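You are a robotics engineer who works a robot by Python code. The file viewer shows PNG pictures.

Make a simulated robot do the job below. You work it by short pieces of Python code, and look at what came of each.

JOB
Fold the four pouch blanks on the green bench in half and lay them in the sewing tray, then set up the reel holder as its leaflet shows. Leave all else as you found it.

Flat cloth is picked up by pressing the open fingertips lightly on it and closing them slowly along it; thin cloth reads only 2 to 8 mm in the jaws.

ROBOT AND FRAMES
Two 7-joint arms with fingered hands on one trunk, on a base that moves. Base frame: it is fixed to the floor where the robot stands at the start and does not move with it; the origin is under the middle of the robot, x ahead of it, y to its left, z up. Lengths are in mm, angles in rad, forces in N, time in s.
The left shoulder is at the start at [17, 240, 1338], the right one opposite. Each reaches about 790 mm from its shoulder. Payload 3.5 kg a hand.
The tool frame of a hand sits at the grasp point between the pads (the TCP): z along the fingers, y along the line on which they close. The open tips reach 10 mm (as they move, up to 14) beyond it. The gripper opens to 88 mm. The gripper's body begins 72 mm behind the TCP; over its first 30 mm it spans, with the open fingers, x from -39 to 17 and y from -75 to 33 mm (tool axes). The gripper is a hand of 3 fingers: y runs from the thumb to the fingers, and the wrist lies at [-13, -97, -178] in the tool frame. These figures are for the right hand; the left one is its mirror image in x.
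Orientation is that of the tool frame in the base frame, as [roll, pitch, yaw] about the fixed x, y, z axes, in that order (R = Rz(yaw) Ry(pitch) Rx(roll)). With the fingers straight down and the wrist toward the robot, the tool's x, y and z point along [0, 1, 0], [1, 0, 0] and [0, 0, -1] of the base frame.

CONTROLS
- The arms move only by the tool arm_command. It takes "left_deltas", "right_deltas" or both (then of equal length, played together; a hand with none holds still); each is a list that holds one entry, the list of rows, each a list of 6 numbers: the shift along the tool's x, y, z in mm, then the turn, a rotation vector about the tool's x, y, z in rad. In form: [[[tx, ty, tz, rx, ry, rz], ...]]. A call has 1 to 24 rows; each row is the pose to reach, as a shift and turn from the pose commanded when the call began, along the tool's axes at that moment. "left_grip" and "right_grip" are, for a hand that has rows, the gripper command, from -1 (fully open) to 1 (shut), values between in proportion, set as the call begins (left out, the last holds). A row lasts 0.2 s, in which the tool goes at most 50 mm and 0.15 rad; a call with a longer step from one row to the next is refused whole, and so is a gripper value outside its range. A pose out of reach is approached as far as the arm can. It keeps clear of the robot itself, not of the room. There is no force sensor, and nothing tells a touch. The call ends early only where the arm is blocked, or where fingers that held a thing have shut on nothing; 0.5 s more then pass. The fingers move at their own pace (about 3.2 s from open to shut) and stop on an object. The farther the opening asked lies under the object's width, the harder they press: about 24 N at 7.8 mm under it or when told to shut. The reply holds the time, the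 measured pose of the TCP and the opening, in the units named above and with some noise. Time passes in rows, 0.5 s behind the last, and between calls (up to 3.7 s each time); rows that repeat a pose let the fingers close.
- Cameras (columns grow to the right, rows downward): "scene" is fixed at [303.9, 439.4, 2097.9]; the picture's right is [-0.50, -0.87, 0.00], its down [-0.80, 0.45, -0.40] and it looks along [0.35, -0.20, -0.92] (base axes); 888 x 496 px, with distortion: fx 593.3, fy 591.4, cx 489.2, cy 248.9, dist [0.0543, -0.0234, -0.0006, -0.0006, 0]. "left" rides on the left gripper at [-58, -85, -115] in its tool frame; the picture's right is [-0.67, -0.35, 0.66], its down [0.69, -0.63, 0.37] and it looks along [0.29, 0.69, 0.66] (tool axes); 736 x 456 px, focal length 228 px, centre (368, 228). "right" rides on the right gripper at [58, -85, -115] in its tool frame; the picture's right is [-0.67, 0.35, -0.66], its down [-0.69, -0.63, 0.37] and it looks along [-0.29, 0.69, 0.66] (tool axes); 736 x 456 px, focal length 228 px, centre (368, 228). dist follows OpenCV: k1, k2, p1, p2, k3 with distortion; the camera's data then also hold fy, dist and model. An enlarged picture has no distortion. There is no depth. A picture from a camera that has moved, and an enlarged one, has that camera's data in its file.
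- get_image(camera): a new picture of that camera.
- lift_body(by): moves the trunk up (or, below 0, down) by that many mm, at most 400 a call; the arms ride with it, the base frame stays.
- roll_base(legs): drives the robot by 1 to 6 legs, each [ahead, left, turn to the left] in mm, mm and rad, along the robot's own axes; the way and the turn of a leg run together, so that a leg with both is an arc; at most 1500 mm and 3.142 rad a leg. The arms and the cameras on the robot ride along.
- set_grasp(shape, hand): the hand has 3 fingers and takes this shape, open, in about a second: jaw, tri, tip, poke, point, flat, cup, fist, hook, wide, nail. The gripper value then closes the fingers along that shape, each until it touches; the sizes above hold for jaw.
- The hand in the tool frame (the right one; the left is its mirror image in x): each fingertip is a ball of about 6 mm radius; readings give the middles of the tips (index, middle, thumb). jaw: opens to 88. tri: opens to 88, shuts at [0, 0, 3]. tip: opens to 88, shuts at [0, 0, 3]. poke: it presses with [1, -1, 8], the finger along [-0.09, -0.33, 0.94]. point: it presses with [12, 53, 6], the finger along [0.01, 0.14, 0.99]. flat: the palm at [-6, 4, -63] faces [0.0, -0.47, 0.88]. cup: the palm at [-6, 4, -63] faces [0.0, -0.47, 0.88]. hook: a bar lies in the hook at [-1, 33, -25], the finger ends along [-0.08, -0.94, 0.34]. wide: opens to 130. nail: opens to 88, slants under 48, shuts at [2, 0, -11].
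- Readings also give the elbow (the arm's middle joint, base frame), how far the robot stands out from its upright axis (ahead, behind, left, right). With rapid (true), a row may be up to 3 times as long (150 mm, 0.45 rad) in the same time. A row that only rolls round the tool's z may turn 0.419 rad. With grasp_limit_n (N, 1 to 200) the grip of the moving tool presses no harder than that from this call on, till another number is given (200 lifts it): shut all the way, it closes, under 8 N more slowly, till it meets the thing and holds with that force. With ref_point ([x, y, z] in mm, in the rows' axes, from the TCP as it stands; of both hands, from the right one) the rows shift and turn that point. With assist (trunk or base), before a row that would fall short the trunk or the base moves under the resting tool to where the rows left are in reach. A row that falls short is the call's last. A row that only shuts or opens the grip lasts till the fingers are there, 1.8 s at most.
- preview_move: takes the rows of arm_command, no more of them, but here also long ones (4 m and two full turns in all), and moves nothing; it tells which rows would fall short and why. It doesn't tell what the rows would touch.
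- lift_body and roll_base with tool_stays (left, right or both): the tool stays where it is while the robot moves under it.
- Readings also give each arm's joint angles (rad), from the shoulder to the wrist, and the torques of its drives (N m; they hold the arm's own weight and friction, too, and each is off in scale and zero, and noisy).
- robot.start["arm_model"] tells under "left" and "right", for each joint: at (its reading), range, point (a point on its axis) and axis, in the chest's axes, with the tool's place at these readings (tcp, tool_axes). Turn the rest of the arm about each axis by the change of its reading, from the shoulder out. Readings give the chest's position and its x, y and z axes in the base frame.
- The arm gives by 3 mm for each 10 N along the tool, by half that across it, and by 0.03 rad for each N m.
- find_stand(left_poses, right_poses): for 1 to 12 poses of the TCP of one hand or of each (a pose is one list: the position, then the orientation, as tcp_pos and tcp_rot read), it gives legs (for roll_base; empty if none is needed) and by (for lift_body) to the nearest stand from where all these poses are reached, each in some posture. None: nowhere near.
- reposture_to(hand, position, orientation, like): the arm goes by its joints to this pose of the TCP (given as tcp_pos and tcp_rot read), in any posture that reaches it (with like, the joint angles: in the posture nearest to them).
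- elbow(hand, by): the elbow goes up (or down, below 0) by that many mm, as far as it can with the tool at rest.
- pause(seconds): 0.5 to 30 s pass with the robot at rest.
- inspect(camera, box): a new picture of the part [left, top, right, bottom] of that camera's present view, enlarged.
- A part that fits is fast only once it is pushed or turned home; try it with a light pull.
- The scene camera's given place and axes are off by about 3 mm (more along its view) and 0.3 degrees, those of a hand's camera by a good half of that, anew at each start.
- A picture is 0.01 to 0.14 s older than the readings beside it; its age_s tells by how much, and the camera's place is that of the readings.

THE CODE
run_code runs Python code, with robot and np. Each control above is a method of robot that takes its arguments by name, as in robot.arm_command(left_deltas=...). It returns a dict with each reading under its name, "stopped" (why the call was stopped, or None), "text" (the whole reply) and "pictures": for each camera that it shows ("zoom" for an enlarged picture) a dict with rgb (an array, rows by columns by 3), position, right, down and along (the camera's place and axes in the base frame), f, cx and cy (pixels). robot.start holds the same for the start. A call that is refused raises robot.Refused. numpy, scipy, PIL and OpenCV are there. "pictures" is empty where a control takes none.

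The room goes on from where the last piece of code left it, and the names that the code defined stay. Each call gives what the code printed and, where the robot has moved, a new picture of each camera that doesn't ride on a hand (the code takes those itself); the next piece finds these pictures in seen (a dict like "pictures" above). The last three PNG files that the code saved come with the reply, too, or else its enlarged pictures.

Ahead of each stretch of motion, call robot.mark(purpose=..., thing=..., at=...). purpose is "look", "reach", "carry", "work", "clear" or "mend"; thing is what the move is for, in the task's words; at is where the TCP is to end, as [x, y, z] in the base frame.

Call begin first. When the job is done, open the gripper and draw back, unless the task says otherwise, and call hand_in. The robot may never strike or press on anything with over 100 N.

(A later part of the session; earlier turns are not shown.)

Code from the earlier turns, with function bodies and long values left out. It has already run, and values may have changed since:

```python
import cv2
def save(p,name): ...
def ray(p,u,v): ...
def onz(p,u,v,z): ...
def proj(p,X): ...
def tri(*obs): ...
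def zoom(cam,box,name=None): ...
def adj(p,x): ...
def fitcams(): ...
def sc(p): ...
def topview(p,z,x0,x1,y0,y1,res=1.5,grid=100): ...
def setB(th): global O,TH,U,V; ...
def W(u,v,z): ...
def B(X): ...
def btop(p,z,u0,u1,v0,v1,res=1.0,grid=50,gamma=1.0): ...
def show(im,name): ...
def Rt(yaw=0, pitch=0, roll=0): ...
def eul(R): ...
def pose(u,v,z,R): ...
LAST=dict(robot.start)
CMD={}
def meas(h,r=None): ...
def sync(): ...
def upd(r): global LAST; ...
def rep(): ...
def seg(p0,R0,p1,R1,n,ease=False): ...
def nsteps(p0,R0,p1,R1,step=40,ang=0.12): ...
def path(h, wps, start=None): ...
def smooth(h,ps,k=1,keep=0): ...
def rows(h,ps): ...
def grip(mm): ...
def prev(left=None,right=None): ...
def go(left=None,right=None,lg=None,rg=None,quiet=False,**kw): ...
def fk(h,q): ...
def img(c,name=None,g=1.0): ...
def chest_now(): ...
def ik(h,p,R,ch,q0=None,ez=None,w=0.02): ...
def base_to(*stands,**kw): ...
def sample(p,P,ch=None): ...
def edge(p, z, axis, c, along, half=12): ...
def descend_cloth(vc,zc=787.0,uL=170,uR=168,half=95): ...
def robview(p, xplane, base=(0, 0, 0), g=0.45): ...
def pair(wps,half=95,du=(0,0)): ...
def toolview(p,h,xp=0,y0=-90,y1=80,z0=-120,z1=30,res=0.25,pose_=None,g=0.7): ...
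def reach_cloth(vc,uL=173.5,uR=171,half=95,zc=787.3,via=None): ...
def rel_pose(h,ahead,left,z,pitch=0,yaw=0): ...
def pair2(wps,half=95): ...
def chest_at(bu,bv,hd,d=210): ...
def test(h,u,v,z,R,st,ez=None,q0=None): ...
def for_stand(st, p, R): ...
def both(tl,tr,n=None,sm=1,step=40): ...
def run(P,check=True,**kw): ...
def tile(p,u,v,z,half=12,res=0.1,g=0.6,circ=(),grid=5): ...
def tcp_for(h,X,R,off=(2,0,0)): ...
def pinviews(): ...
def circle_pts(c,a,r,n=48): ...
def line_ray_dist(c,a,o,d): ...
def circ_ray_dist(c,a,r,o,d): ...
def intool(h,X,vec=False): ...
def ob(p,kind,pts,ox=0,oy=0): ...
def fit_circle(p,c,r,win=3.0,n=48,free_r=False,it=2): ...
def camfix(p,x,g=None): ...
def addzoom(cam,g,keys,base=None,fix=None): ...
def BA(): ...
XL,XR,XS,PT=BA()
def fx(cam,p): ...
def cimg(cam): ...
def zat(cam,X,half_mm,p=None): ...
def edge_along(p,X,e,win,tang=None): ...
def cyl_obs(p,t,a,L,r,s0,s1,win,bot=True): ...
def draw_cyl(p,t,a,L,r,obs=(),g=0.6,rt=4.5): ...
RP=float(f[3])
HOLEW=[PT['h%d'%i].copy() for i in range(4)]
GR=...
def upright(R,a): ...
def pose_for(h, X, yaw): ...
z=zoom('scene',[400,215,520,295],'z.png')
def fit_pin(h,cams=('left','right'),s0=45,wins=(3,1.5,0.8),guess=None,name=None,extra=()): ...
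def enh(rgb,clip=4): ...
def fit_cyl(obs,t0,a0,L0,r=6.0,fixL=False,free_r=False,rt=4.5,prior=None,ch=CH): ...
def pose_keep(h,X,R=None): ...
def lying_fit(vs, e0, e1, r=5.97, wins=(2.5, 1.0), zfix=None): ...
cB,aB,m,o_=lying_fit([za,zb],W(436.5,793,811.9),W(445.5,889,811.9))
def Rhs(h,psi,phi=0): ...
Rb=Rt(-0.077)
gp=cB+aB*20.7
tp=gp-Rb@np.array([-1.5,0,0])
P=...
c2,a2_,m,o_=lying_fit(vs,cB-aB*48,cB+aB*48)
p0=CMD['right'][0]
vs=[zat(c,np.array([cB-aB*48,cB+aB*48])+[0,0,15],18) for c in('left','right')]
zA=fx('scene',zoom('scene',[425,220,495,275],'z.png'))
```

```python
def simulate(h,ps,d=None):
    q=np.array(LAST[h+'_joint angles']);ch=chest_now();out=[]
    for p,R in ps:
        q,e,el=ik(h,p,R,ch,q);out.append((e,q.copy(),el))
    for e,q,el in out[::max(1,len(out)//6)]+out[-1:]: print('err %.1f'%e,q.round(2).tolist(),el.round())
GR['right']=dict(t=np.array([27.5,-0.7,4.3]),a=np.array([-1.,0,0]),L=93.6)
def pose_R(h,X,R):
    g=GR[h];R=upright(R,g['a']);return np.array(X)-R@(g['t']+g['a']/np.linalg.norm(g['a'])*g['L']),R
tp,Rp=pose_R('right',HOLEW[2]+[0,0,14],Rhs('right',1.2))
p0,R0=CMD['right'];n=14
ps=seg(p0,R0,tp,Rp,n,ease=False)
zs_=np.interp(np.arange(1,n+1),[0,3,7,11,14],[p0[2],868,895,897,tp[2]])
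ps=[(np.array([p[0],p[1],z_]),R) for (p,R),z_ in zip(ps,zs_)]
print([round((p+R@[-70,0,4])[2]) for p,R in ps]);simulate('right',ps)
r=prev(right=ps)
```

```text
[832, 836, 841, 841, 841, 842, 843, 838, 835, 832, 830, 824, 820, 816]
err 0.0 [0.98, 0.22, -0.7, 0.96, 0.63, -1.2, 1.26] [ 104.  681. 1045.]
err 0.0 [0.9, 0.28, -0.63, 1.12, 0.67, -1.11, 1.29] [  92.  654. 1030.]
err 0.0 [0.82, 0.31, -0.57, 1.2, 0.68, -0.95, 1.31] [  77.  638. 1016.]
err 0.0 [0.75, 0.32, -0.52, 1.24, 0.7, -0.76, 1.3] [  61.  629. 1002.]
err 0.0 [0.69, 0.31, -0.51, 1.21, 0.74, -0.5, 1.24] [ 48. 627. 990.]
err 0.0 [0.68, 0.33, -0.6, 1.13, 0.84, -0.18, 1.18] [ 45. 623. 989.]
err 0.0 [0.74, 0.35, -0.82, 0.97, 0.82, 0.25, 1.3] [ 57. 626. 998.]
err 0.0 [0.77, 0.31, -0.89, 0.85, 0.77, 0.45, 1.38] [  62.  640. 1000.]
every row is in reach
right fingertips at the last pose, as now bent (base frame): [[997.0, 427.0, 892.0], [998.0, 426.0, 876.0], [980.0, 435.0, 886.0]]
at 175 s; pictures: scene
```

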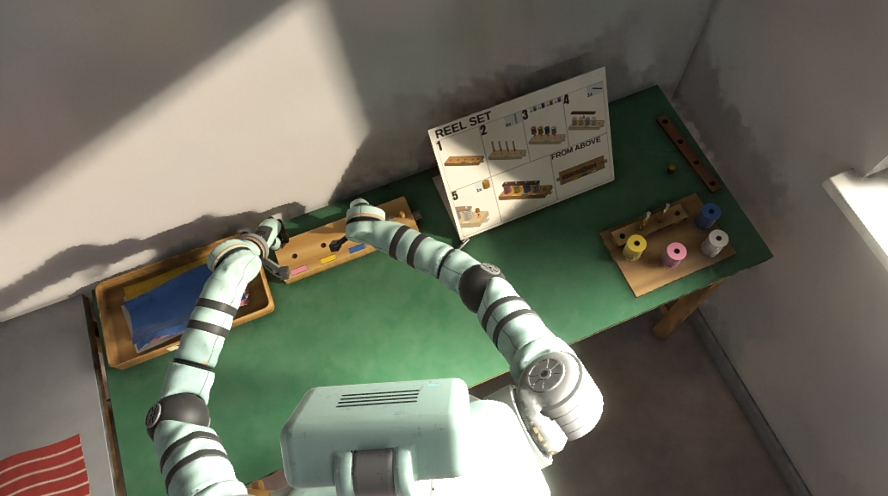

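```python
robot.mark(purpose='carry',thing='pin for hole 3',at=[float(x) for x in tp-[0,0,28]])
r=go(right=ps)
print(LAST['right_fingertips'])
p,R=meas('right');g=GR['right'];t=p+R@g['t'];a_=R@g['a']
vs=[zat(c,np.array([t,t+a_*110]),14) for c in('left','right','scene')]
show(np.hstack([draw_cyl(q,t,a_,93.6,RP)[:456] for q in vs[:2]]),'a.png');show(np.hstack([enh(q['rgb'],2) for q in vs[:2]]),'b.png');save(vs[2],'c.png')
```

```text
left B [ 439.4 1038.7  895.8] err [ 0.3 -0.2 -0.2] rot err [4. 1. 0.] open 0.0 elbow [  90. 1255. 1064.] q [0.94, 0.54, -0.74, 1.23, 1.06, -0.99, 0.44]
right B [442.1 894.7 885.2] err [-0.  -1.3 -0.8] rot err [-2. -3.  0.] open 6.2 elbow [  63.  635. 1005.] q [0.79, 0.33, -0.96, 0.86, 0.88, 0.48, 1.31]
t 177.7 base [-196.3  916.1] 0.009 chest [-201.1  917.4 1213.5] bow 0.077 out [670.0, 260.0, 410.0, 360.0] travel [-289.0, 165.0] stopped None
[[6.0, 7.1, 3.3], [-10.1, 9.2, 2.9], [0.1, -10.7, 2.7]]
at 178 s; pictures: scene, a.png, b.png, c.png
```

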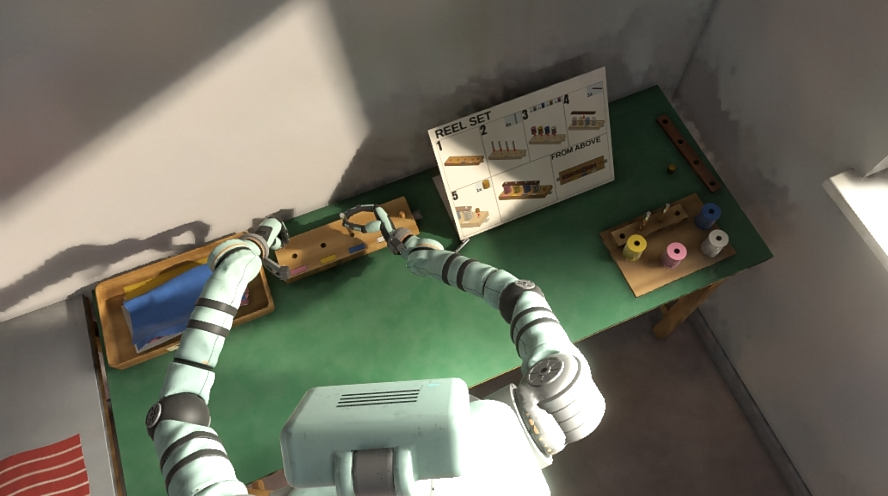

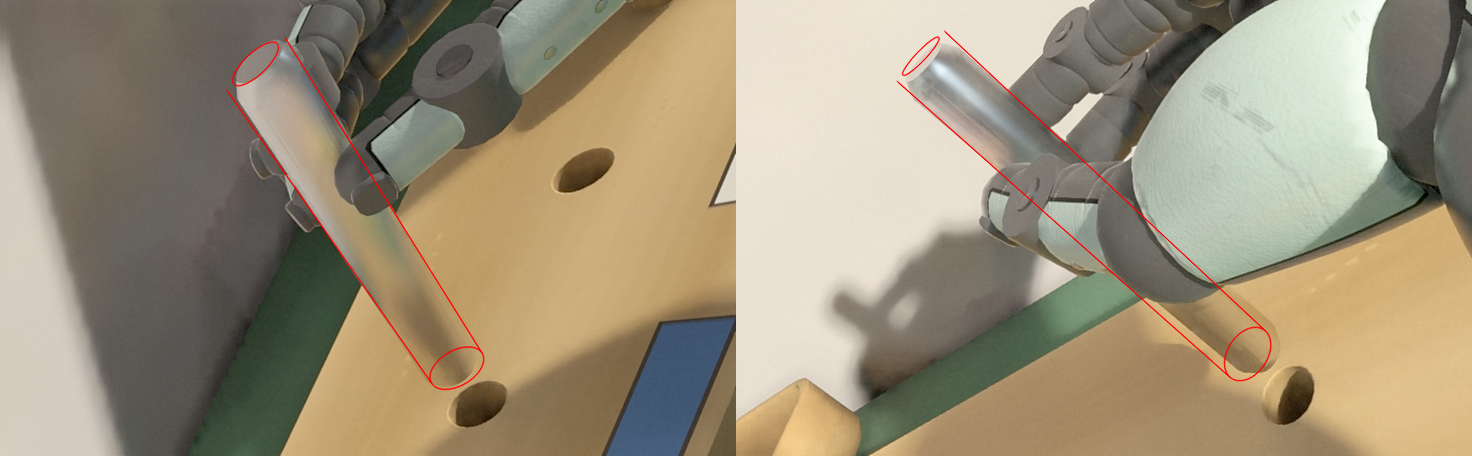

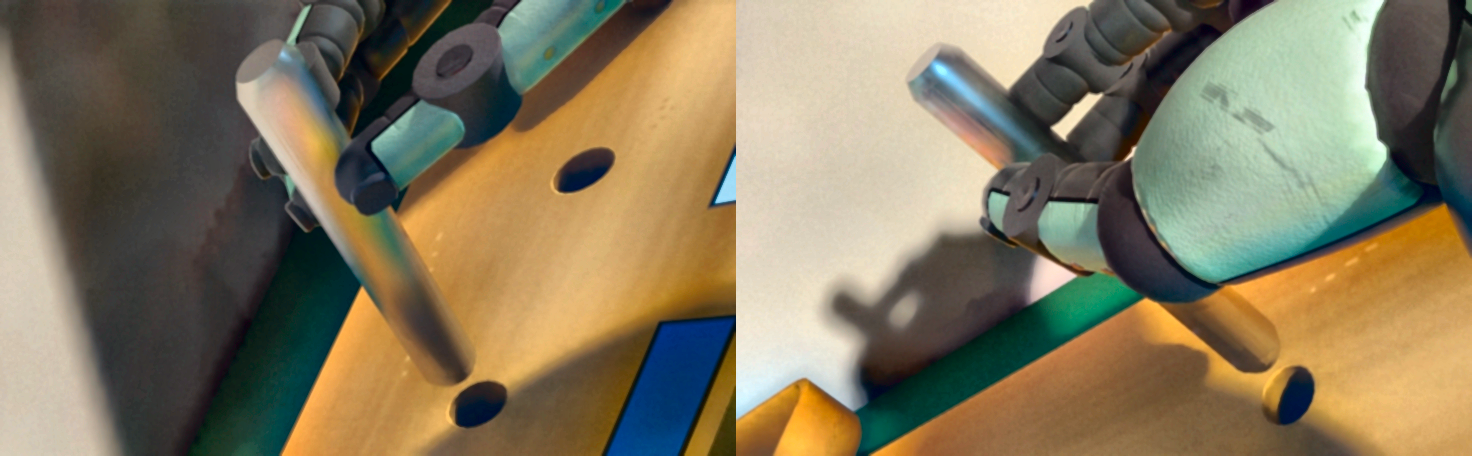

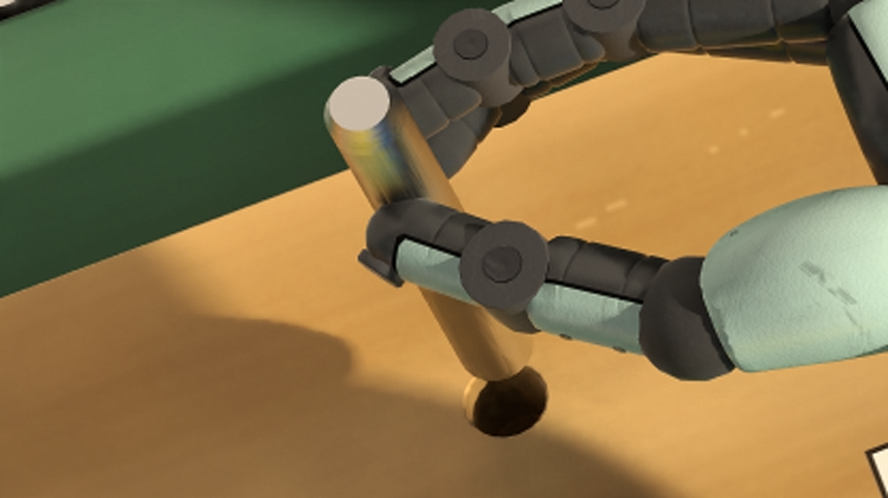

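```python
def refine(h,o_,vs,t,a_,s0=6,wins=(0.8,0.6),fixL=True,L=93.6):
    t,a_,L,_,f=fit_cyl(o_,t,a_,L,r=RP,fixL=fixL);print('manual',B(t),np.round([a_@U,a_@V],3).tolist(),'bottom',B(t+a_*L),round(L,1),np.abs(f).max().round(2))
    for win in wins:
        o2=[x for x in o_ if x[1][:3]=='top']*3+sum([cyl_obs(q,t,a_,L,RP,s0,L-3,win) for q in vs],[])
        t,a_,L,_,f=fit_cyl(o2,t,a_,L,r=RP,fixL=fixL)
    print('auto',B(t),np.round([a_@U,a_@V],3).tolist(),'bottom',B(t+a_*L),round(L,1),np.median(abs(f)).round(2),'tool',intool(h,t),np.round(intool(h,a_,True),3).tolist())
    GR[h]=dict(t=intool(h,t),a=intool(h,a_,True),L=L)
    return t,a_,L,o2
o_=ob(vs[0],'topc',[(260,61)])+ob(vs[0],'side',[(240,105),(370,297),(422,373),(335,108),(415,255),(466,337)])+ob(vs[0],'bot',[(474,360),(462,381),(440,385)])\
 +ob(vs[1],'topc',[(924,63)],736)+ob(vs[1],'side',[(965,55),(1030,113),(920,104),(990,160),(1240,295),(1175,315),(1235,363)],736)+ob(vs[1],'bot',[(1280,348),(1268,368),(1252,372)],736)\
 +ob(vs[2],'topc',[(358.5,103)])+ob(vs[2],'side',[(335,145),(365,200),(425,297),(460,362)])+ob(vs[2],'bot',[(495,381),(515,376)])
t,a_,L,o2=refine('right',o_,vs,t,a_,fixL=False)
for c,q in zip(('left','right','scene'),vs):
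    f=fit_circle(q,HOLEW[2],6.65,win=1.5);print(c,f and (B(f[0]),round(f[2],2)))
show(np.hstack([draw_cyl(q,t,a_,L,RP,o2)[:456] for q in vs[:2]]),'a.png')
```

```text
manual [442.2 899.1 912.6] [0.037, -0.021] bottom [445.7 897.1 818.2] 94.5 2.36
auto [442.  899.  912.7] [0.035, -0.014] bottom [445.3 897.7 819.4] 93.3 0.13 tool [27.5 -1.6  4. ] [-0.999, 0.034, -0.0]
left (array([442.7, 900.1, 805.9]), 0.94)
right (array([441.6, 898.5, 805.9]), 0.83)
scene (array([443.6, 900.5, 805.9]), 0.75)
at 178 s; pictures: a.png
```

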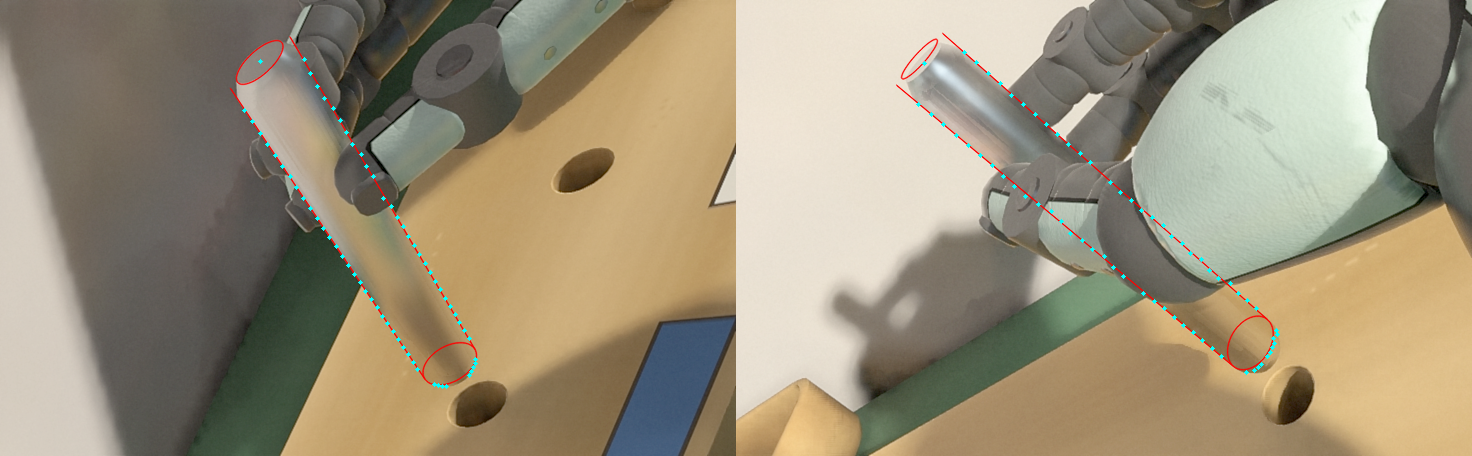

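```python
def register(q,X,r_,win=1.5,minq=0.5):
    f=fit_circle(q,X,r_,win=win)
    if not f or f[2]<minq: print('no registration',f and f[2]);return q
    d=(X-q['position']);d/=np.linalg.norm(d);e=X-f[0];e-=d*(e@d)
    q['position']=q['position']+e;return q
for q in vs: register(q,HOLEW[2],6.65)
t,a_,L,o2=refine('right',o_,vs,t,a_,fixL=False)
print('tip error',B(t+a_*L)-B(HOLEW[2]))
show(np.hstack([draw_cyl(q,t,a_,L,RP,o2)[:456] for q in vs[:2]]),'a.png')
```

```text
manual [441.7 899.5 913. ] [0.038, -0.015] bottom [445.3 898.1 819.5] 93.6 0.7
auto [441.8 899.5 913. ] [0.036, -0.014] bottom [445.2 898.2 819.8] 93.2 0.09 tool [27.8 -1.9  4.4] [-0.999, 0.035, 0.001]
tip error [ 2.2 -2.  13.9]
at 178 s; pictures: a.png
```

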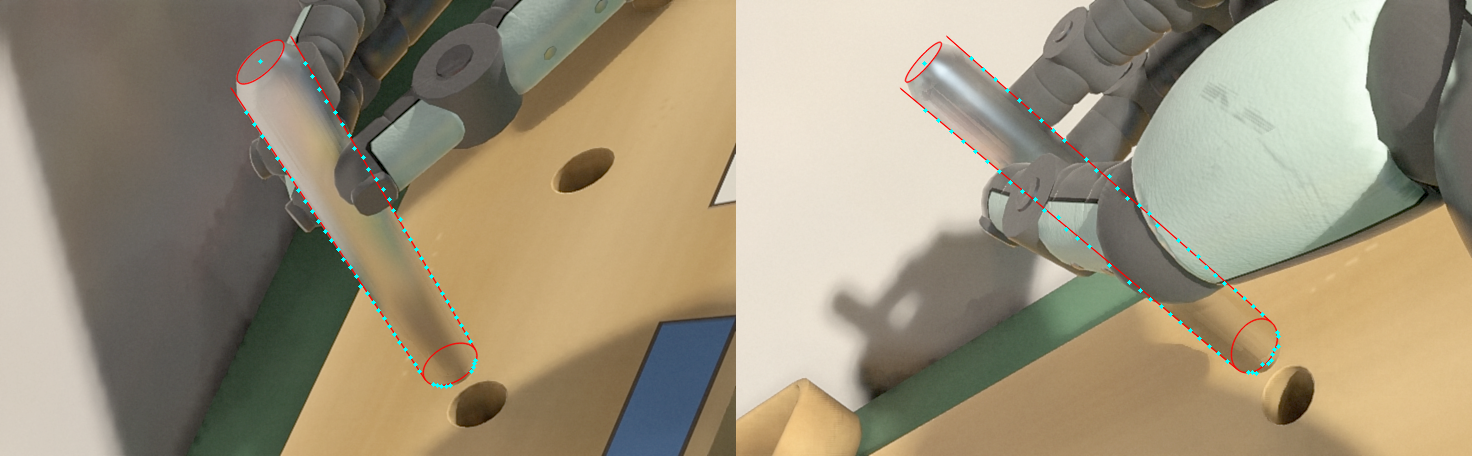

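```python
def set_rel_cmd(h,t,a,L):
    p,R=CMD[h];GR[h]=dict(t=R.T@(t-p),a=R.T@a,L=L)
set_rel_cmd('right',t,a_,L)
ps=[pose_R('right',HOLEW[2]+[0,0,dz],CMD['right'][1]) for dz in(10,6,3.5,0,-4,-8)]
r=go(right=ps)
print(LAST['right_fingertips'])
vs=[zat(c,np.array([HOLEW[2],HOLEW[2]+[0,0,90]]),16) for c in('left','right')]
show(np.hstack([enh(q['rgb'],2) for q in vs]),'a.png')
```

```text
left B [ 439.5 1038.6  895.8] err [ 0.3 -0.3 -0.2] rot err [4. 1. 0.] open 0.0 elbow [  90. 1255. 1064.] q [0.94, 0.54, -0.74, 1.23, 1.06, -0.99, 0.44]
right B [442.8 895.4 863.2] err [ 0.4 -1.6 -0.9] rot err [ 1. -3.  1.] open 5.5 elbow [  68.  651. 1008.] q [0.83, 0.29, -1.04, 0.72, 0.84, 0.56, 1.41]
t 179.3 base [-196.3  916.1] 0.009 chest [-201.1  917.1 1213.5] bow 0.077 out [670.0, 260.0, 410.0, 340.0] travel [-289.0, 165.0] stopped None
[[4.7, 7.6, 4.2], [-10.1, 9.2, 2.9], [0.1, -10.7, 2.7]]
at 179 s; pictures: scene, a.png
```

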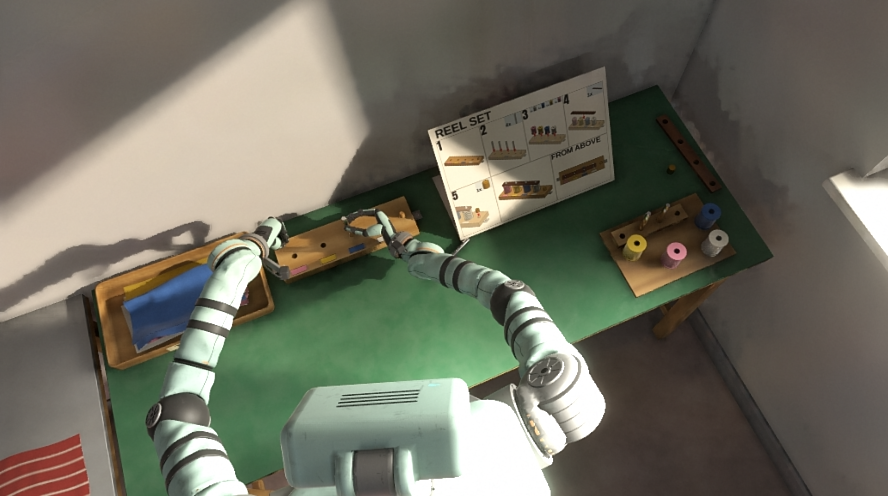

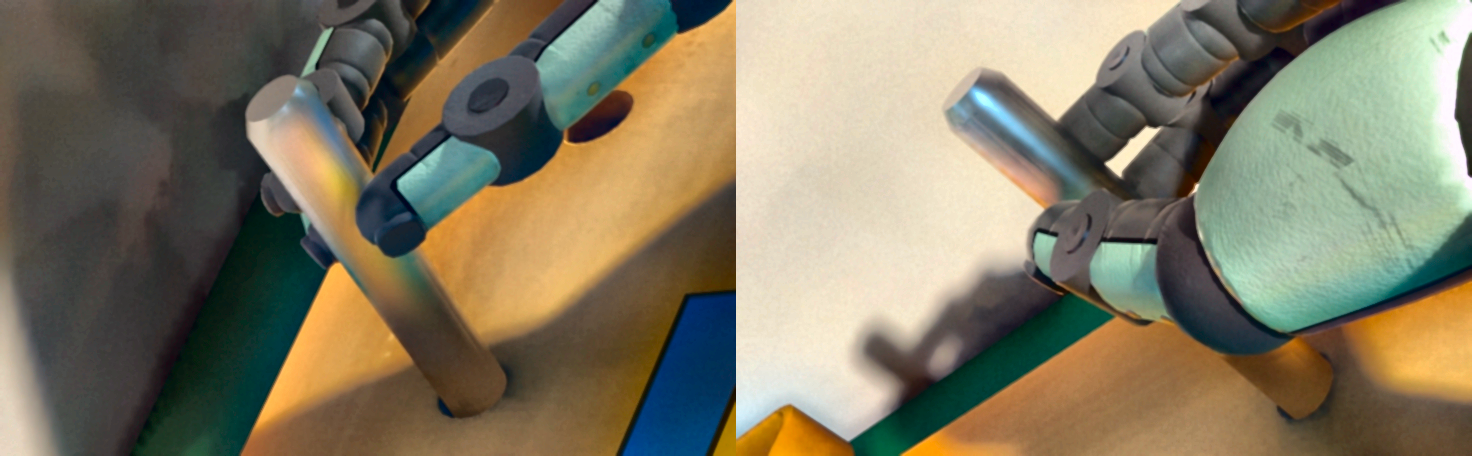

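```python
robot.mark(purpose='work',thing='pin in hole 3',at=[float(x) for x in CMD['right'][0]-[0,0,12]])
p0,R0=CMD['right']
r=go(right=[(p0-[0,0,d],R0) for d in(4,8,12)])
print(LAST['right_fingertips'],LAST['right_joint torques'])
def pin_top(i,cams=('left','scene'),z0=884,show_=None):
    X=HOLEW[i].copy();X[2]=z0;obs=[];ims=[]
    for c in cams:
        q=zat(c,X,14);best=None
        for dz in(0,-4,4,-8,8):
            Xg=X+[0,0,dz];f=fit_circle(q,Xg,4.5,win=2.0)
            if f and(best is None or f[2]>best[2]): best=f
        if best: obs.append((q,*proj(q,best[0])));print(c,'q',round(best[2],2),end=' ')
        ims.append(tile(q,*B(X)[:2],z0,circ=(4.5,)))
    if show_: show(np.hstack(ims),show_)
    if len(obs)>1: T,e=tri(*obs);print('top',B(T),e);return T
pin_top(2,('left','scene'),880,'a.png')
```

```text
left B [ 438.8 1038.6  896.2] err [-0.4 -0.3  0.2] rot err [ 3. -1.  0.] open 0.0 elbow [  90. 1255. 1064.] q [0.94, 0.54, -0.74, 1.23, 1.06, -0.99, 0.44]
right B [442.6 895.8 852.8] err [ 0.2 -1.1  0.7] rot err [ 2. -6. -0.] open 5.5 elbow [  72.  665. 1010.] q [0.85, 0.25, -1.09, 0.61, 0.81, 0.62, 1.46]
t 180.2 base [-196.3  916.1] 0.009 chest [-202.2  917.  1213.6] bow 0.076 out [670.0, 260.0, 410.0, 320.0] travel [-289.0, 165.0] stopped None
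[[6.2, 7.5, 3.7], [-8.8, 9.0, 2.8], [1.3, -11.4, 3.3]] [10.68, 1.69, 1.86, 2.29, -0.18, -0.13, 0.06]
left q 0.62 scene q 1.0 top [444.2 900.4 877.6] [2.5, 2.5]
at 180 s; pictures: scene, a.png
```

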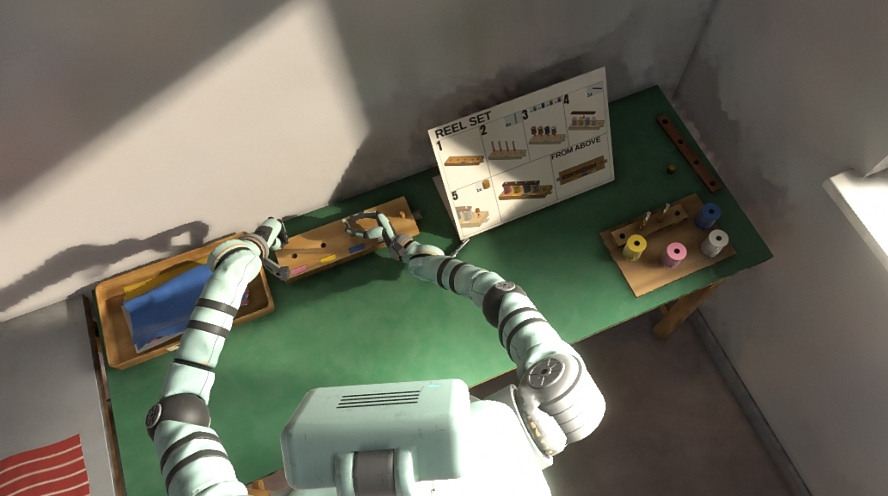

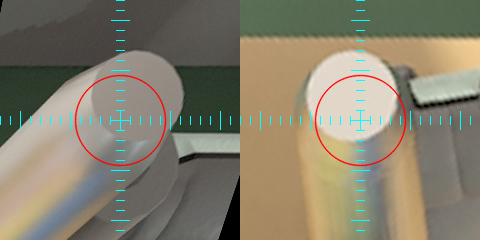

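```python
def top_z(i,name='a.png',z0=882,cams=('left','scene')):
    X=HOLEW[i].copy();X[2]=z0;obs=[];ims=[]
    for c in cams:
        q=zat(c,X,16);best=None;d=X-q['position'];d=d/-d[2]
        for dz in(0,2,-2,4,6,8):
            for off in((0,0),(1,0),(-1,0),(0,1),(0,-1)) if dz==0 else ((0,0),):
                f=fit_circle(q,X+d*[1,1,0]*dz+U*off[0]+V*off[1],4.5,win=1.2)
                if f and(best is None or f[2]>best[2]): best=f
            if best and best[2]>0.93: break
        if best: obs.append((q,*proj(q,best[0])));print(c,'q',round(best[2],2),np.round(B(best[0])-B(X),1)[:2],end=' ')
        ims.append(tile(q,*B(X)[:2],z0,circ=(4.5,)))
    if name: show(np.hstack(ims),name)
    if len(obs)>1: T,e=tri(*obs);print('top',B(T),e);return T
top_z(2,None)
p0,R0=CMD['right']
r=go(right=[(p0+[0,0,d],R0) for d in(3.5,7)])
print(LAST['right_fingertips'],LAST['right_joint torques'])
top_z(2)
```

```text
left q 0.92 [0.4 0.6] scene q 1.0 [1.3 0.7] top [443.9 900.8 882.1] [0.4, 0.4]
left B [ 439.3 1038.5  896. ] err [ 0.1 -0.4  0. ] rot err [4. 1. 0.] open 0.0 elbow [  90. 1255. 1064.] q [0.94, 0.54, -0.74, 1.23, 1.06, -0.99, 0.44]
right B [442.8 895.9 858.3] err [ 0.4 -1.1 -0.8] rot err [ 0. -0.  1.] open 5.5 elbow [  70.  657. 1008.] q [0.84, 0.27, -1.06, 0.68, 0.83, 0.58, 1.43]
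t 181.1 base [-196.3  916.1] 0.009 chest [-201.4  916.9 1213.5] bow 0.077 out [670.0, 260.0, 410.0, 330.0] travel [-289.0, 165.0] stopped None
[[6.2, 7.5, 3.7], [-8.8, 9.0, 2.8], [0.0, -10.9, 2.4]] [12.59, 2.26, 3.49, 2.99, -0.06, 0.52, 0.13]
left q 0.92 [ 6.  -5.1] scene q 1.0 [4.1 0.4] top [444.4 900.3 886.5] [0.2, 0.2]
at 181 s; pictures: scene, a.png
```

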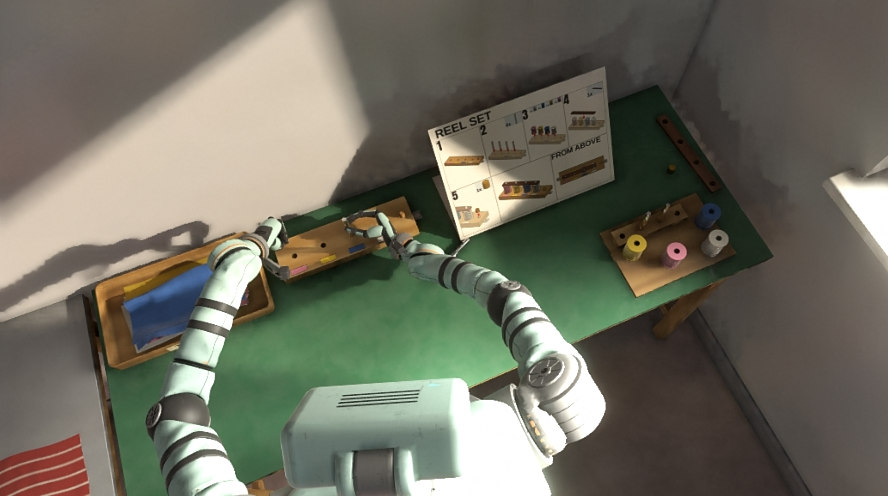

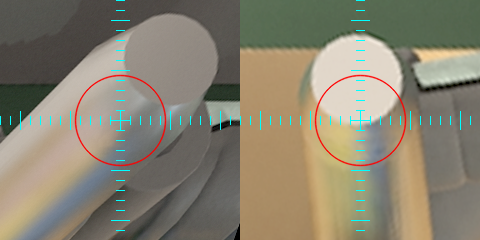

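```python
zw=fx('scene',zoom('scene',[360,200,500,300]));show(btop(zw,845,150,450,640,920,0.4,50),'a.png')
p,R=meas('right');print('wrist',B(p+R@[-13,-97,-178]))
save(zoom('left',[400,0,736,200]),'b.png')
```

```text
wrist [287.6 765.2 849.1]
at 181 s; pictures: a.png, b.png
```

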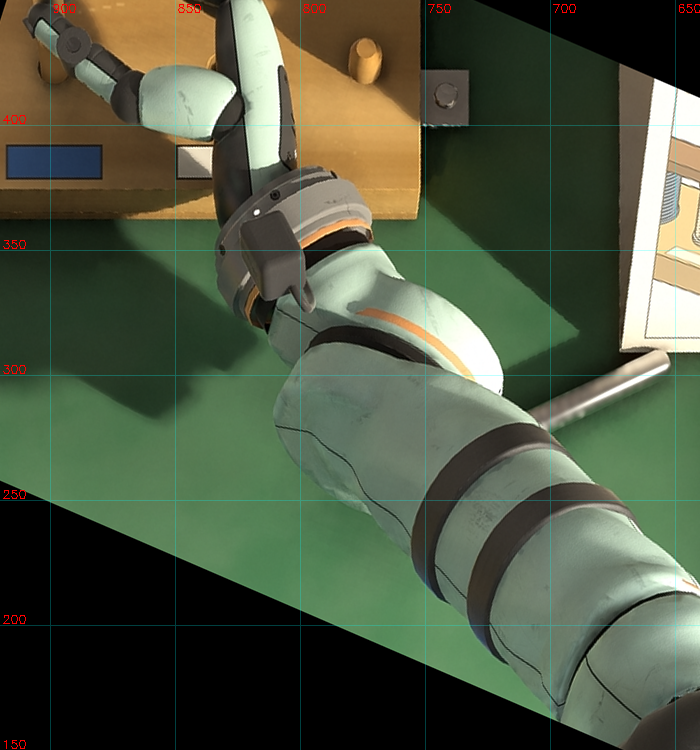

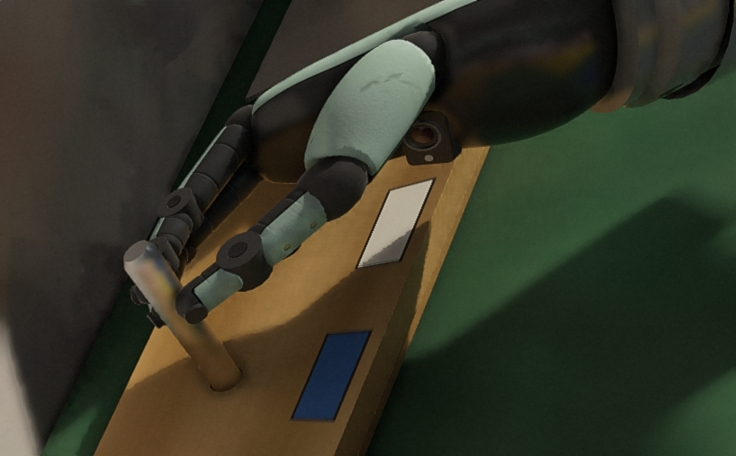

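```python
p0,R0=CMD['right'];pseat=p0-[0,0,5.5]
r=go(right=[(pseat,R0)],quiet=True)
eL=onz(sc(z),328,318,785.5);eR=onz(zA,519,167,785.5);print(B(eL),B(eR),np.linalg.norm(eL-eR))
aA=(eL-eR)/np.linalg.norm(eL-eR);cA=(eL+eR)/2;yawA=float(np.arcsin(-aA@U));RA=Rt(yawA);print(yawA)
gpA=cA+aA*21;gpA[2]=789.6;tpA=gpA-RA@np.array([-1.5,0,0])
robot.mark(purpose='mend',thing='pin lying on the bench',at=[float(x) for x in tpA])
ps=[(pseat,R0)]*3+[(pseat+[0,0,8],R0),(pseat+[0,0,25],R0),(pseat+[0,0,45]-V*6,R0)]
n=14;rest=seg(ps[-1][0],R0,tpA+[0,0,35],RA,n)
zs_=np.interp(np.arange(1,n+1),[0,2,6,10,14],[ps[-1][0][2],912,905,865,tpA[2]+35])
ps+=[(np.array([p[0],p[1],z_]),R) for (p,R),z_ in zip(rest,zs_)]
simulate('right',ps[5:]);print([B(p+R@[-13,-97,-178]).round().tolist() for p,R in ps[5::3]])
r=run({'right':ps},rg=grip(28))
vs=[zat(c,np.array([cA-aA*48,cA+aA*48]),16) for c in('right','scene')]
show(np.hstack([q['rgb'][:456] for q in vs]),'a.png')
c2,a2_,m,o_=lying_fit(vs[:1],cA-aA*48,cA+aA*48);print('pin',B(c2),a2_@U,'in tool',intool('right',c2),np.round(intool('right',a2_,True),3).tolist(),m)
show(btop(vs[0],785.5,270,350,625,750,0.2,10,0.7),'b.png')
```

```text
[291.  732.2 785.5] [332.5 645.6 785.5] 96.05947151248463
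0.44675223892602545
err 0.0 [0.76, 0.36, -0.89, 0.95, 0.91, 0.36, 1.32] [  60.  625. 1002.]
err 0.0 [0.7, 0.53, -0.82, 1.22, 0.93, 0.07, 1.27] [  46.  573. 1009.]
err 0.0 [0.73, 0.69, -0.9, 1.37, 0.94, -0.08, 1.27] [  46.  533. 1035.]
err 0.0 [0.79, 0.84, -1.02, 1.49, 0.97, -0.2, 1.25] [  49.  500. 1071.]
err 0.0 [0.86, 0.94, -1.14, 1.56, 1.0, -0.28, 1.17] [  51.  483. 1099.]
err 0.0 [0.91, 1.01, -1.23, 1.62, 0.99, -0.41, 1.11] [  51.  473. 1118.]
err 0.0 [0.94, 1.04, -1.3, 1.68, 0.95, -0.55, 1.06] [  50.  467. 1128.]
err 0.0 [0.95, 1.06, -1.35, 1.73, 0.88, -0.72, 1.03] [  49.  465. 1132.]
err 0.0 [0.95, 1.06, -1.35, 1.73, 0.88, -0.72, 1.03] [  49.  465. 1132.]
[[287.0, 760.0, 889.0], [277.0, 705.0, 947.0], [267.0, 669.0, 990.0], [254.0, 652.0, 1004.0], [236.0, 650.0, 1008.0]]
left B [ 439.3 1037.9  895.9] err [ 0.2 -1.1 -0.1] rot err [ 6. -0.  0.] open 0.0 elbow [  90. 1255. 1063.] q [0.94, 0.54, -0.74, 1.23, 1.06, -0.99, 0.44]
right B [302.1 708.  823.4] err [ 0.1 -1.1 -1.2] rot err [2. 1. 1.] open 24.6 elbow [  47.  463. 1132.] q [0.96, 1.06, -1.35, 1.74, 0.88, -0.72, 1.04]
t 188.2 base [-196.3  916.1] 0.009 chest [-201.3  916.1 1212.6] bow 0.078 out [670.0, 260.0, 410.0, 530.0] travel [-289.0, 165.0] stopped None
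pin [310.9 688.5 785.5] -0.4265043382802863 in tool [-21.5  -0.6  37.9] [1.0, 0.008, 0.002] 0.10476895184009827
at 188 s; pictures: scene, a.png, b.png
```

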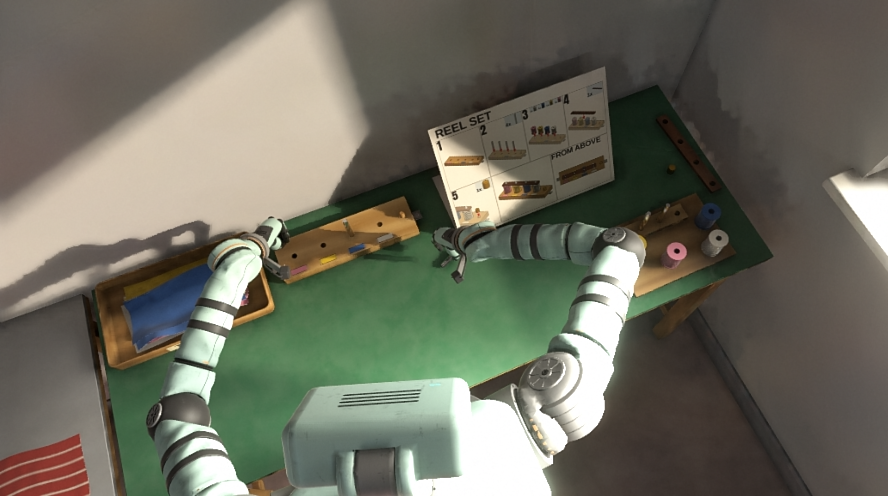

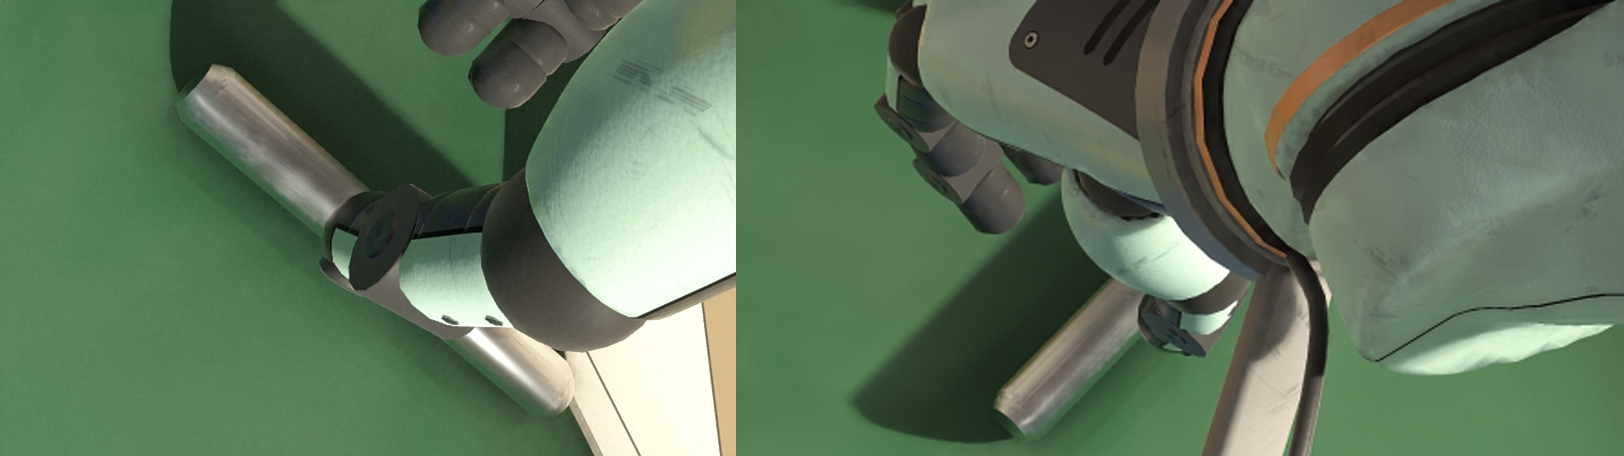

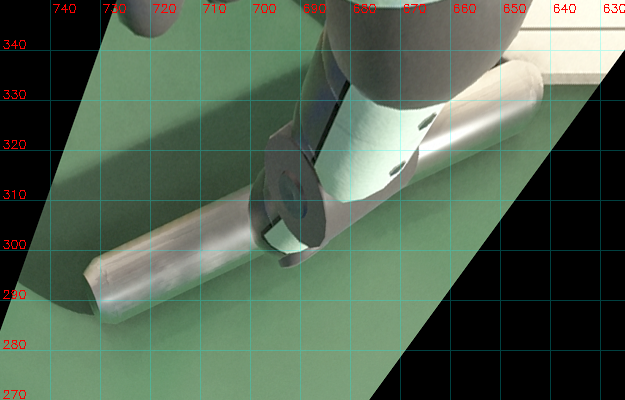

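```python
import inspect as _ins
print(GR, B(tpA), RA, cA, aA)
print({k:B(v).round(1) for k,v in PT.items()})
```

```text
{'left': {'t': array([  4.1,   5.8, -19.2]), 'a': array([-0. , -0.1,  1. ]), 'L': 94.0}, 'right': {'t': array([27. , -1.6,  3.2]), 'a': array([-1.,  0.,  0.]), 'L': np.float64(93.24181878872534)}} [302.  709.2 789.6] [[-0.3  0.9  0. ]
 [ 0.9  0.3  0. ]
 [ 0.   0.  -1. ]] [836.1 237.1 785.5] [-0.3  0.9  0. ]
{'b0': array([228. ,  28.2, 790.2]), 'b1': array([297.9,  32.8, 790.2]), 'b2': array([367.7,  37.5, 790.2]), 'b3': array([437.6,  42.2, 790.3]), 'cap': array([304.3, 101.6, 801.2]), 'h0': array([ 443.6, 1040.8,  805.9]), 'h1': array([443.7, 970.8, 805.9]), 'h2': array([443.6, 900.8, 805.9]), 'h3': array([443.5, 830.5, 805.9]), 'p0': array([184.2, 308. , 884.2]), 'p1': array([184.9, 258.1, 884.3]), 'p2': array([185.6, 208.1, 884.3]), 'p3': array([186.3, 158.1, 884.3]), 'rb': array([145. , 103.2, 844.1]), 'rp': array([ 88.4, 228.8, 844.1]), 'rw': array([ 78.7, 124.7, 844.2]), 'ry': array([141.7, 302.4, 844.1])}
at 188 s; pictures: none, as the robot has not moved
```

```python
rep()
pr=cimg('right');pl=cimg('left');ps=cimg('scene')
save(pr,'a.png');save(pl,'b.png');save(ps,'c.png')
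print(intool('right',cA),intool('right',aA,True))
```

```text
left B [ 439.3 1037.9  895.9] err [ 0.2 -1.1 -0.1] rot err [ 6. -0.  0.] open 0.0 elbow [  90. 1255. 1063.] q [0.94, 0.54, -0.74, 1.23, 1.06, -0.99, 0.44]
right B [302.1 708.  823.4] err [ 0.1 -1.1 -1.2] rot err [2. 1. 1.] open 24.6 elbow [  47.  463. 1132.] q [0.96, 1.06, -1.35, 1.74, 0.88, -0.72, 1.04]
t 188.2 base [-196.3  916.1] 0.009 chest [-201.3  916.1 1212.6] bow 0.078 out [670.0, 260.0, 410.0, 530.0] travel [-289.0, 165.0] stopped None
[-21.5   0.4  37.9] [1. 0. 0.]
at 188 s; pictures: a.png, b.png, c.png
```

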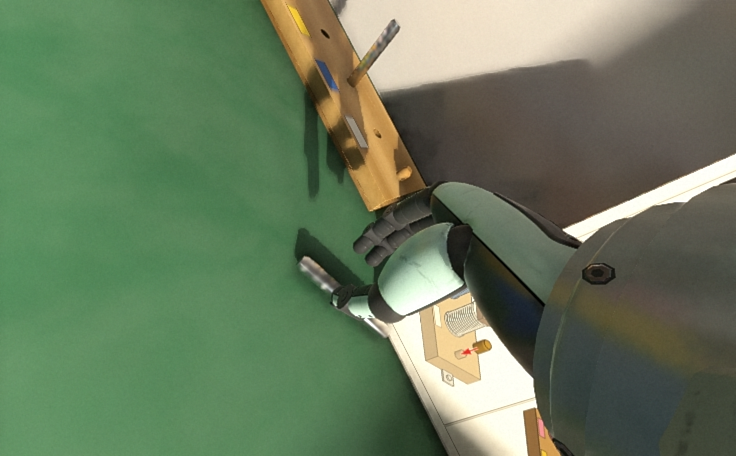

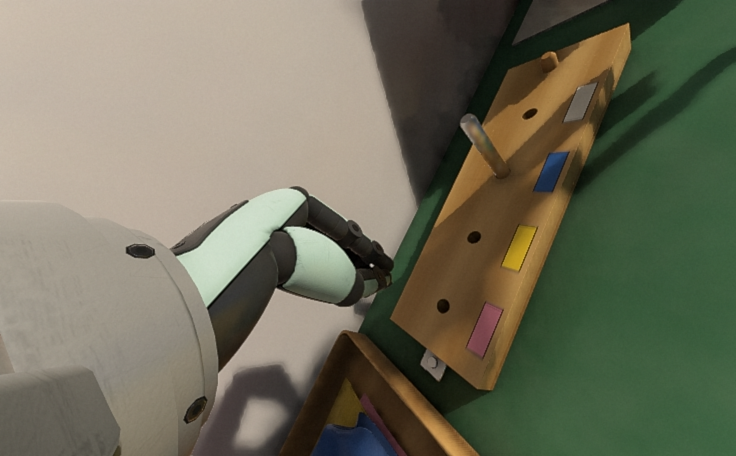

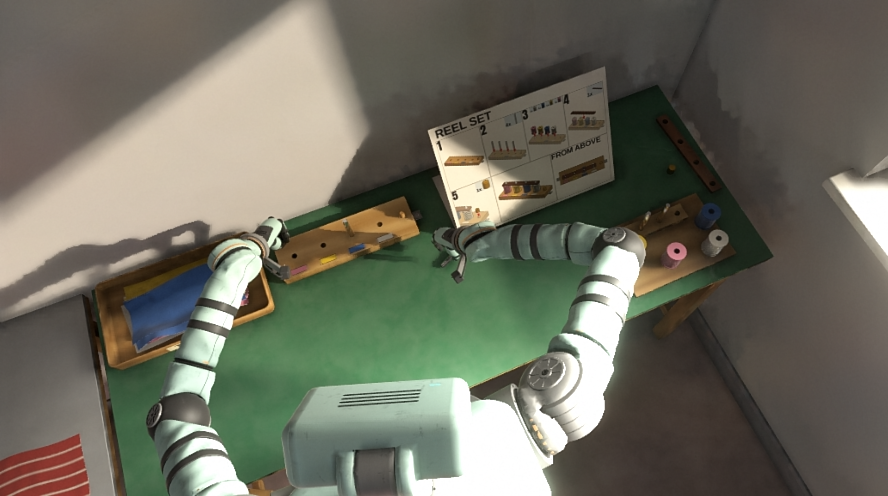

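```python
z1=zoom('scene',[425,60,625,235]);show((255*(z1['rgb']/255.)**0.7).astype(np.uint8),'a.png')
z2=zat('right',cA,55);im=np.ascontiguousarray(z2['rgb'].copy())
for s_ in(-48,0,48):
    u_=proj(z2,cA+aA*s_);cv2.circle(im,(int(u_[0]),int(u_[1])),4,(255,0,0),1)
show(im,'b.png')
```

```text
at 188 s; pictures: a.png, b.png
```

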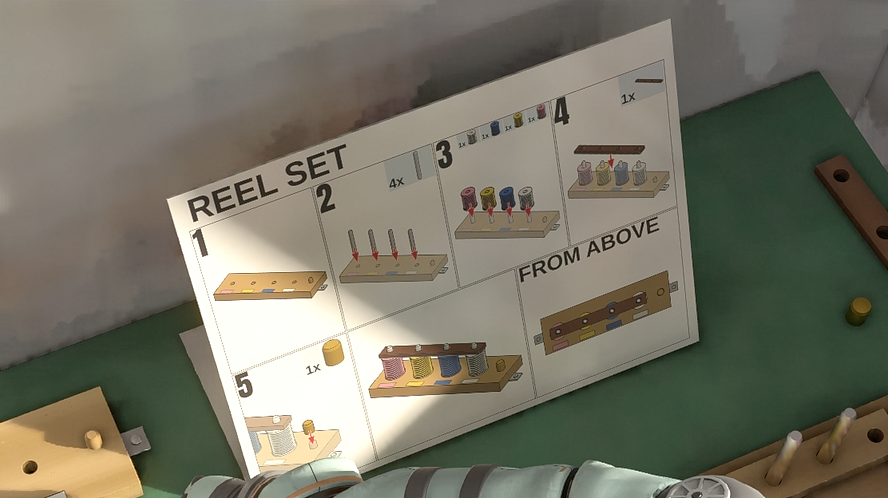

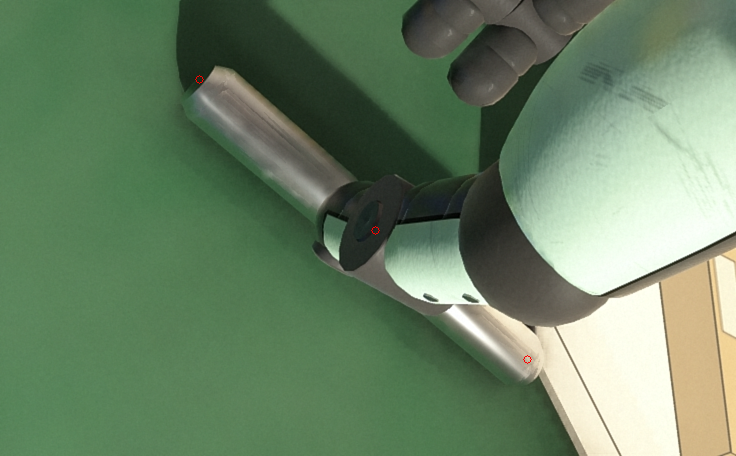

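```python
tg=tpA+np.array([0,0,0.6])
robot.mark(purpose='reach',thing='dropped pin',at=[float(x) for x in tg])
run({'right':path('right',[(tg+[0,0,10],RA,2),(tg,RA,2)])})
run({'right':[CMD['right']]*8},rg=1,grasp_limit_n=7)
pr=cimg('right');z2=zat('right',cA,55,pr);save(z2,'a.png')
```

```text
left B [ 439.2 1038.   896.1] err [ 0.1 -0.9  0.1] rot err [ 6. -0.  0.] open 0.0 elbow [  90. 1255. 1063.] q [0.94, 0.54, -0.74, 1.23, 1.06, -0.99, 0.44]
right B [302.  708.8 790.4] err [ 0.1 -0.4  0.2] rot err [2. 1. 1.] open 24.6 elbow [  46.  472. 1110.] q [0.9, 1.0, -1.35, 1.65, 0.81, -0.67, 1.02]
t 189.5 base [-196.3  916.1] 0.009 chest [-201.5  916.3 1212.7] bow 0.078 out [670.0, 260.0, 410.0, 520.0] travel [-289.0, 165.0] stopped None
left B [ 439.2 1037.9  896. ] err [ 0.1 -1.   0. ] rot err [4. 1. 0.] open 0.0 elbow [  90. 1255. 1063.] q [0.94, 0.54, -0.74, 1.23, 1.06, -0.99, 0.44]
right B [302.2 708.7 790.2] err [ 0.2 -0.4  0. ] rot err [ 2.  0. -1.] open 5.8 elbow [  46.  472. 1110.] q [0.9, 1.0, -1.35, 1.65, 0.81, -0.67, 1.02]
t 192.2 base [-196.3  916.1] 0.009 chest [-201.4  916.3 1212.6] bow 0.078 out [670.0, 260.0, 410.0, 520.0] travel [-289.0, 165.0] stopped None
at 192 s; pictures: scene, a.png
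```

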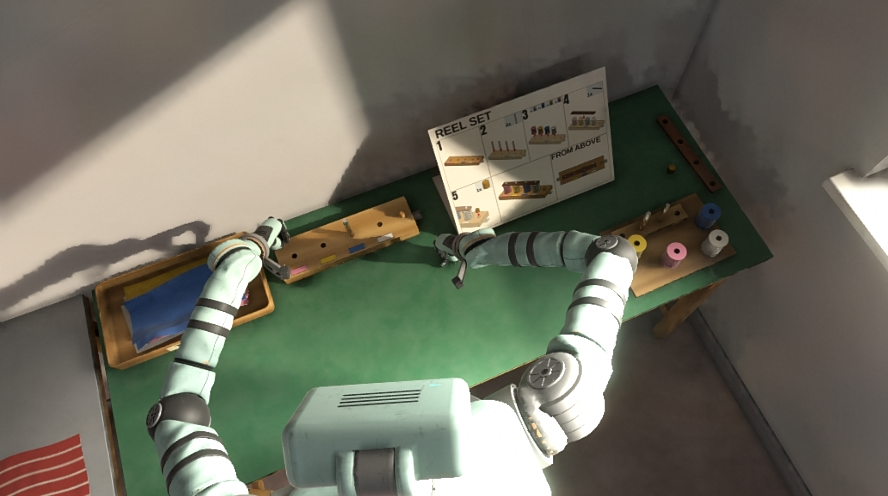

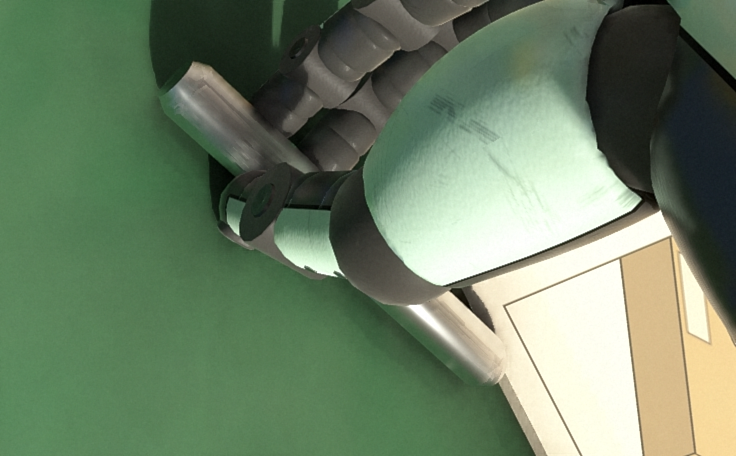

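```python
p,R=meas('right')
z3=zat('right',p+R@[0,0,3],22,pr);show((255*(z3['rgb']/255.)**0.6).astype(np.uint8),'a.png')
z4=zat('scene',p+R@[0,0,3],50);show((255*(z4['rgb']/255.)**0.6).astype(np.uint8),'b.png')
c,a,e,obs=lying_fit([z2],cA-aA*46,cA+aA*46);print(B(c),intool('right',c),intool('right',a,True),e)
print(LAST['text'])
```

```text
[311.1 688.6 785.5] [-22.   -0.7   4.7] [1. 0. 0.] 0.2471096991289916
t: 192.2
left_tcp_pos: [1001.5, 569.9, 896.0]
left_tcp_rot: [3.004, -0.019, 0.961]
left_opening: 0.0
left_shape: jaw
left_fingertips: [[-6.0, 2.9, 3.3], [9.8, 1.6, 2.2], [1.6, -4.1, 2.0]]
left_joint angles: [0.937, 0.539, -0.735, 1.234, 1.061, -0.991, 0.44]
left_joint torques: [10.6, 6.02, 3.64, 2.58, -0.09, 0.29, -0.05]
left_elbow: [678.0, 824.0, 1063.0]
right_tcp_pos: [828.8, 257.9, 790.2]
right_tcp_rot: [-3.142, -0.002, 1.906]
right_opening: 5.8
right_shape: jaw
right_fingertips: [[6.3, 7.4, 3.6], [-8.7, 8.4, 4.3], [0.2, -11.4, 3.4]]
right_joint angles: [0.897, 0.998, -1.353, 1.651, 0.81, -0.668, 1.023]
right_joint torques: [8.89, 5.9, 4.65, 2.18, 0.02, 0.16, 0.18]
right_elbow: [548.0, 51.0, 1110.0]
right joints allow a turn about the tool's z of: [2.443, -0.175]
trunk travel left (down, up): [-289.0, 165.0]
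robot x, y, heading: [356.4, 519.2, -0.102]
stands out: [670.0, 260.0, 410.0, 520.0]
chest position: [351.3, 520.0, 1212.6]
chest axes: [[0.9918, -0.1018, -0.0777], [0.1022, 0.9948, 0.0004], [0.0772, -0.0083, 0.997]]
at 192 s; pictures: a.png, b.png
```

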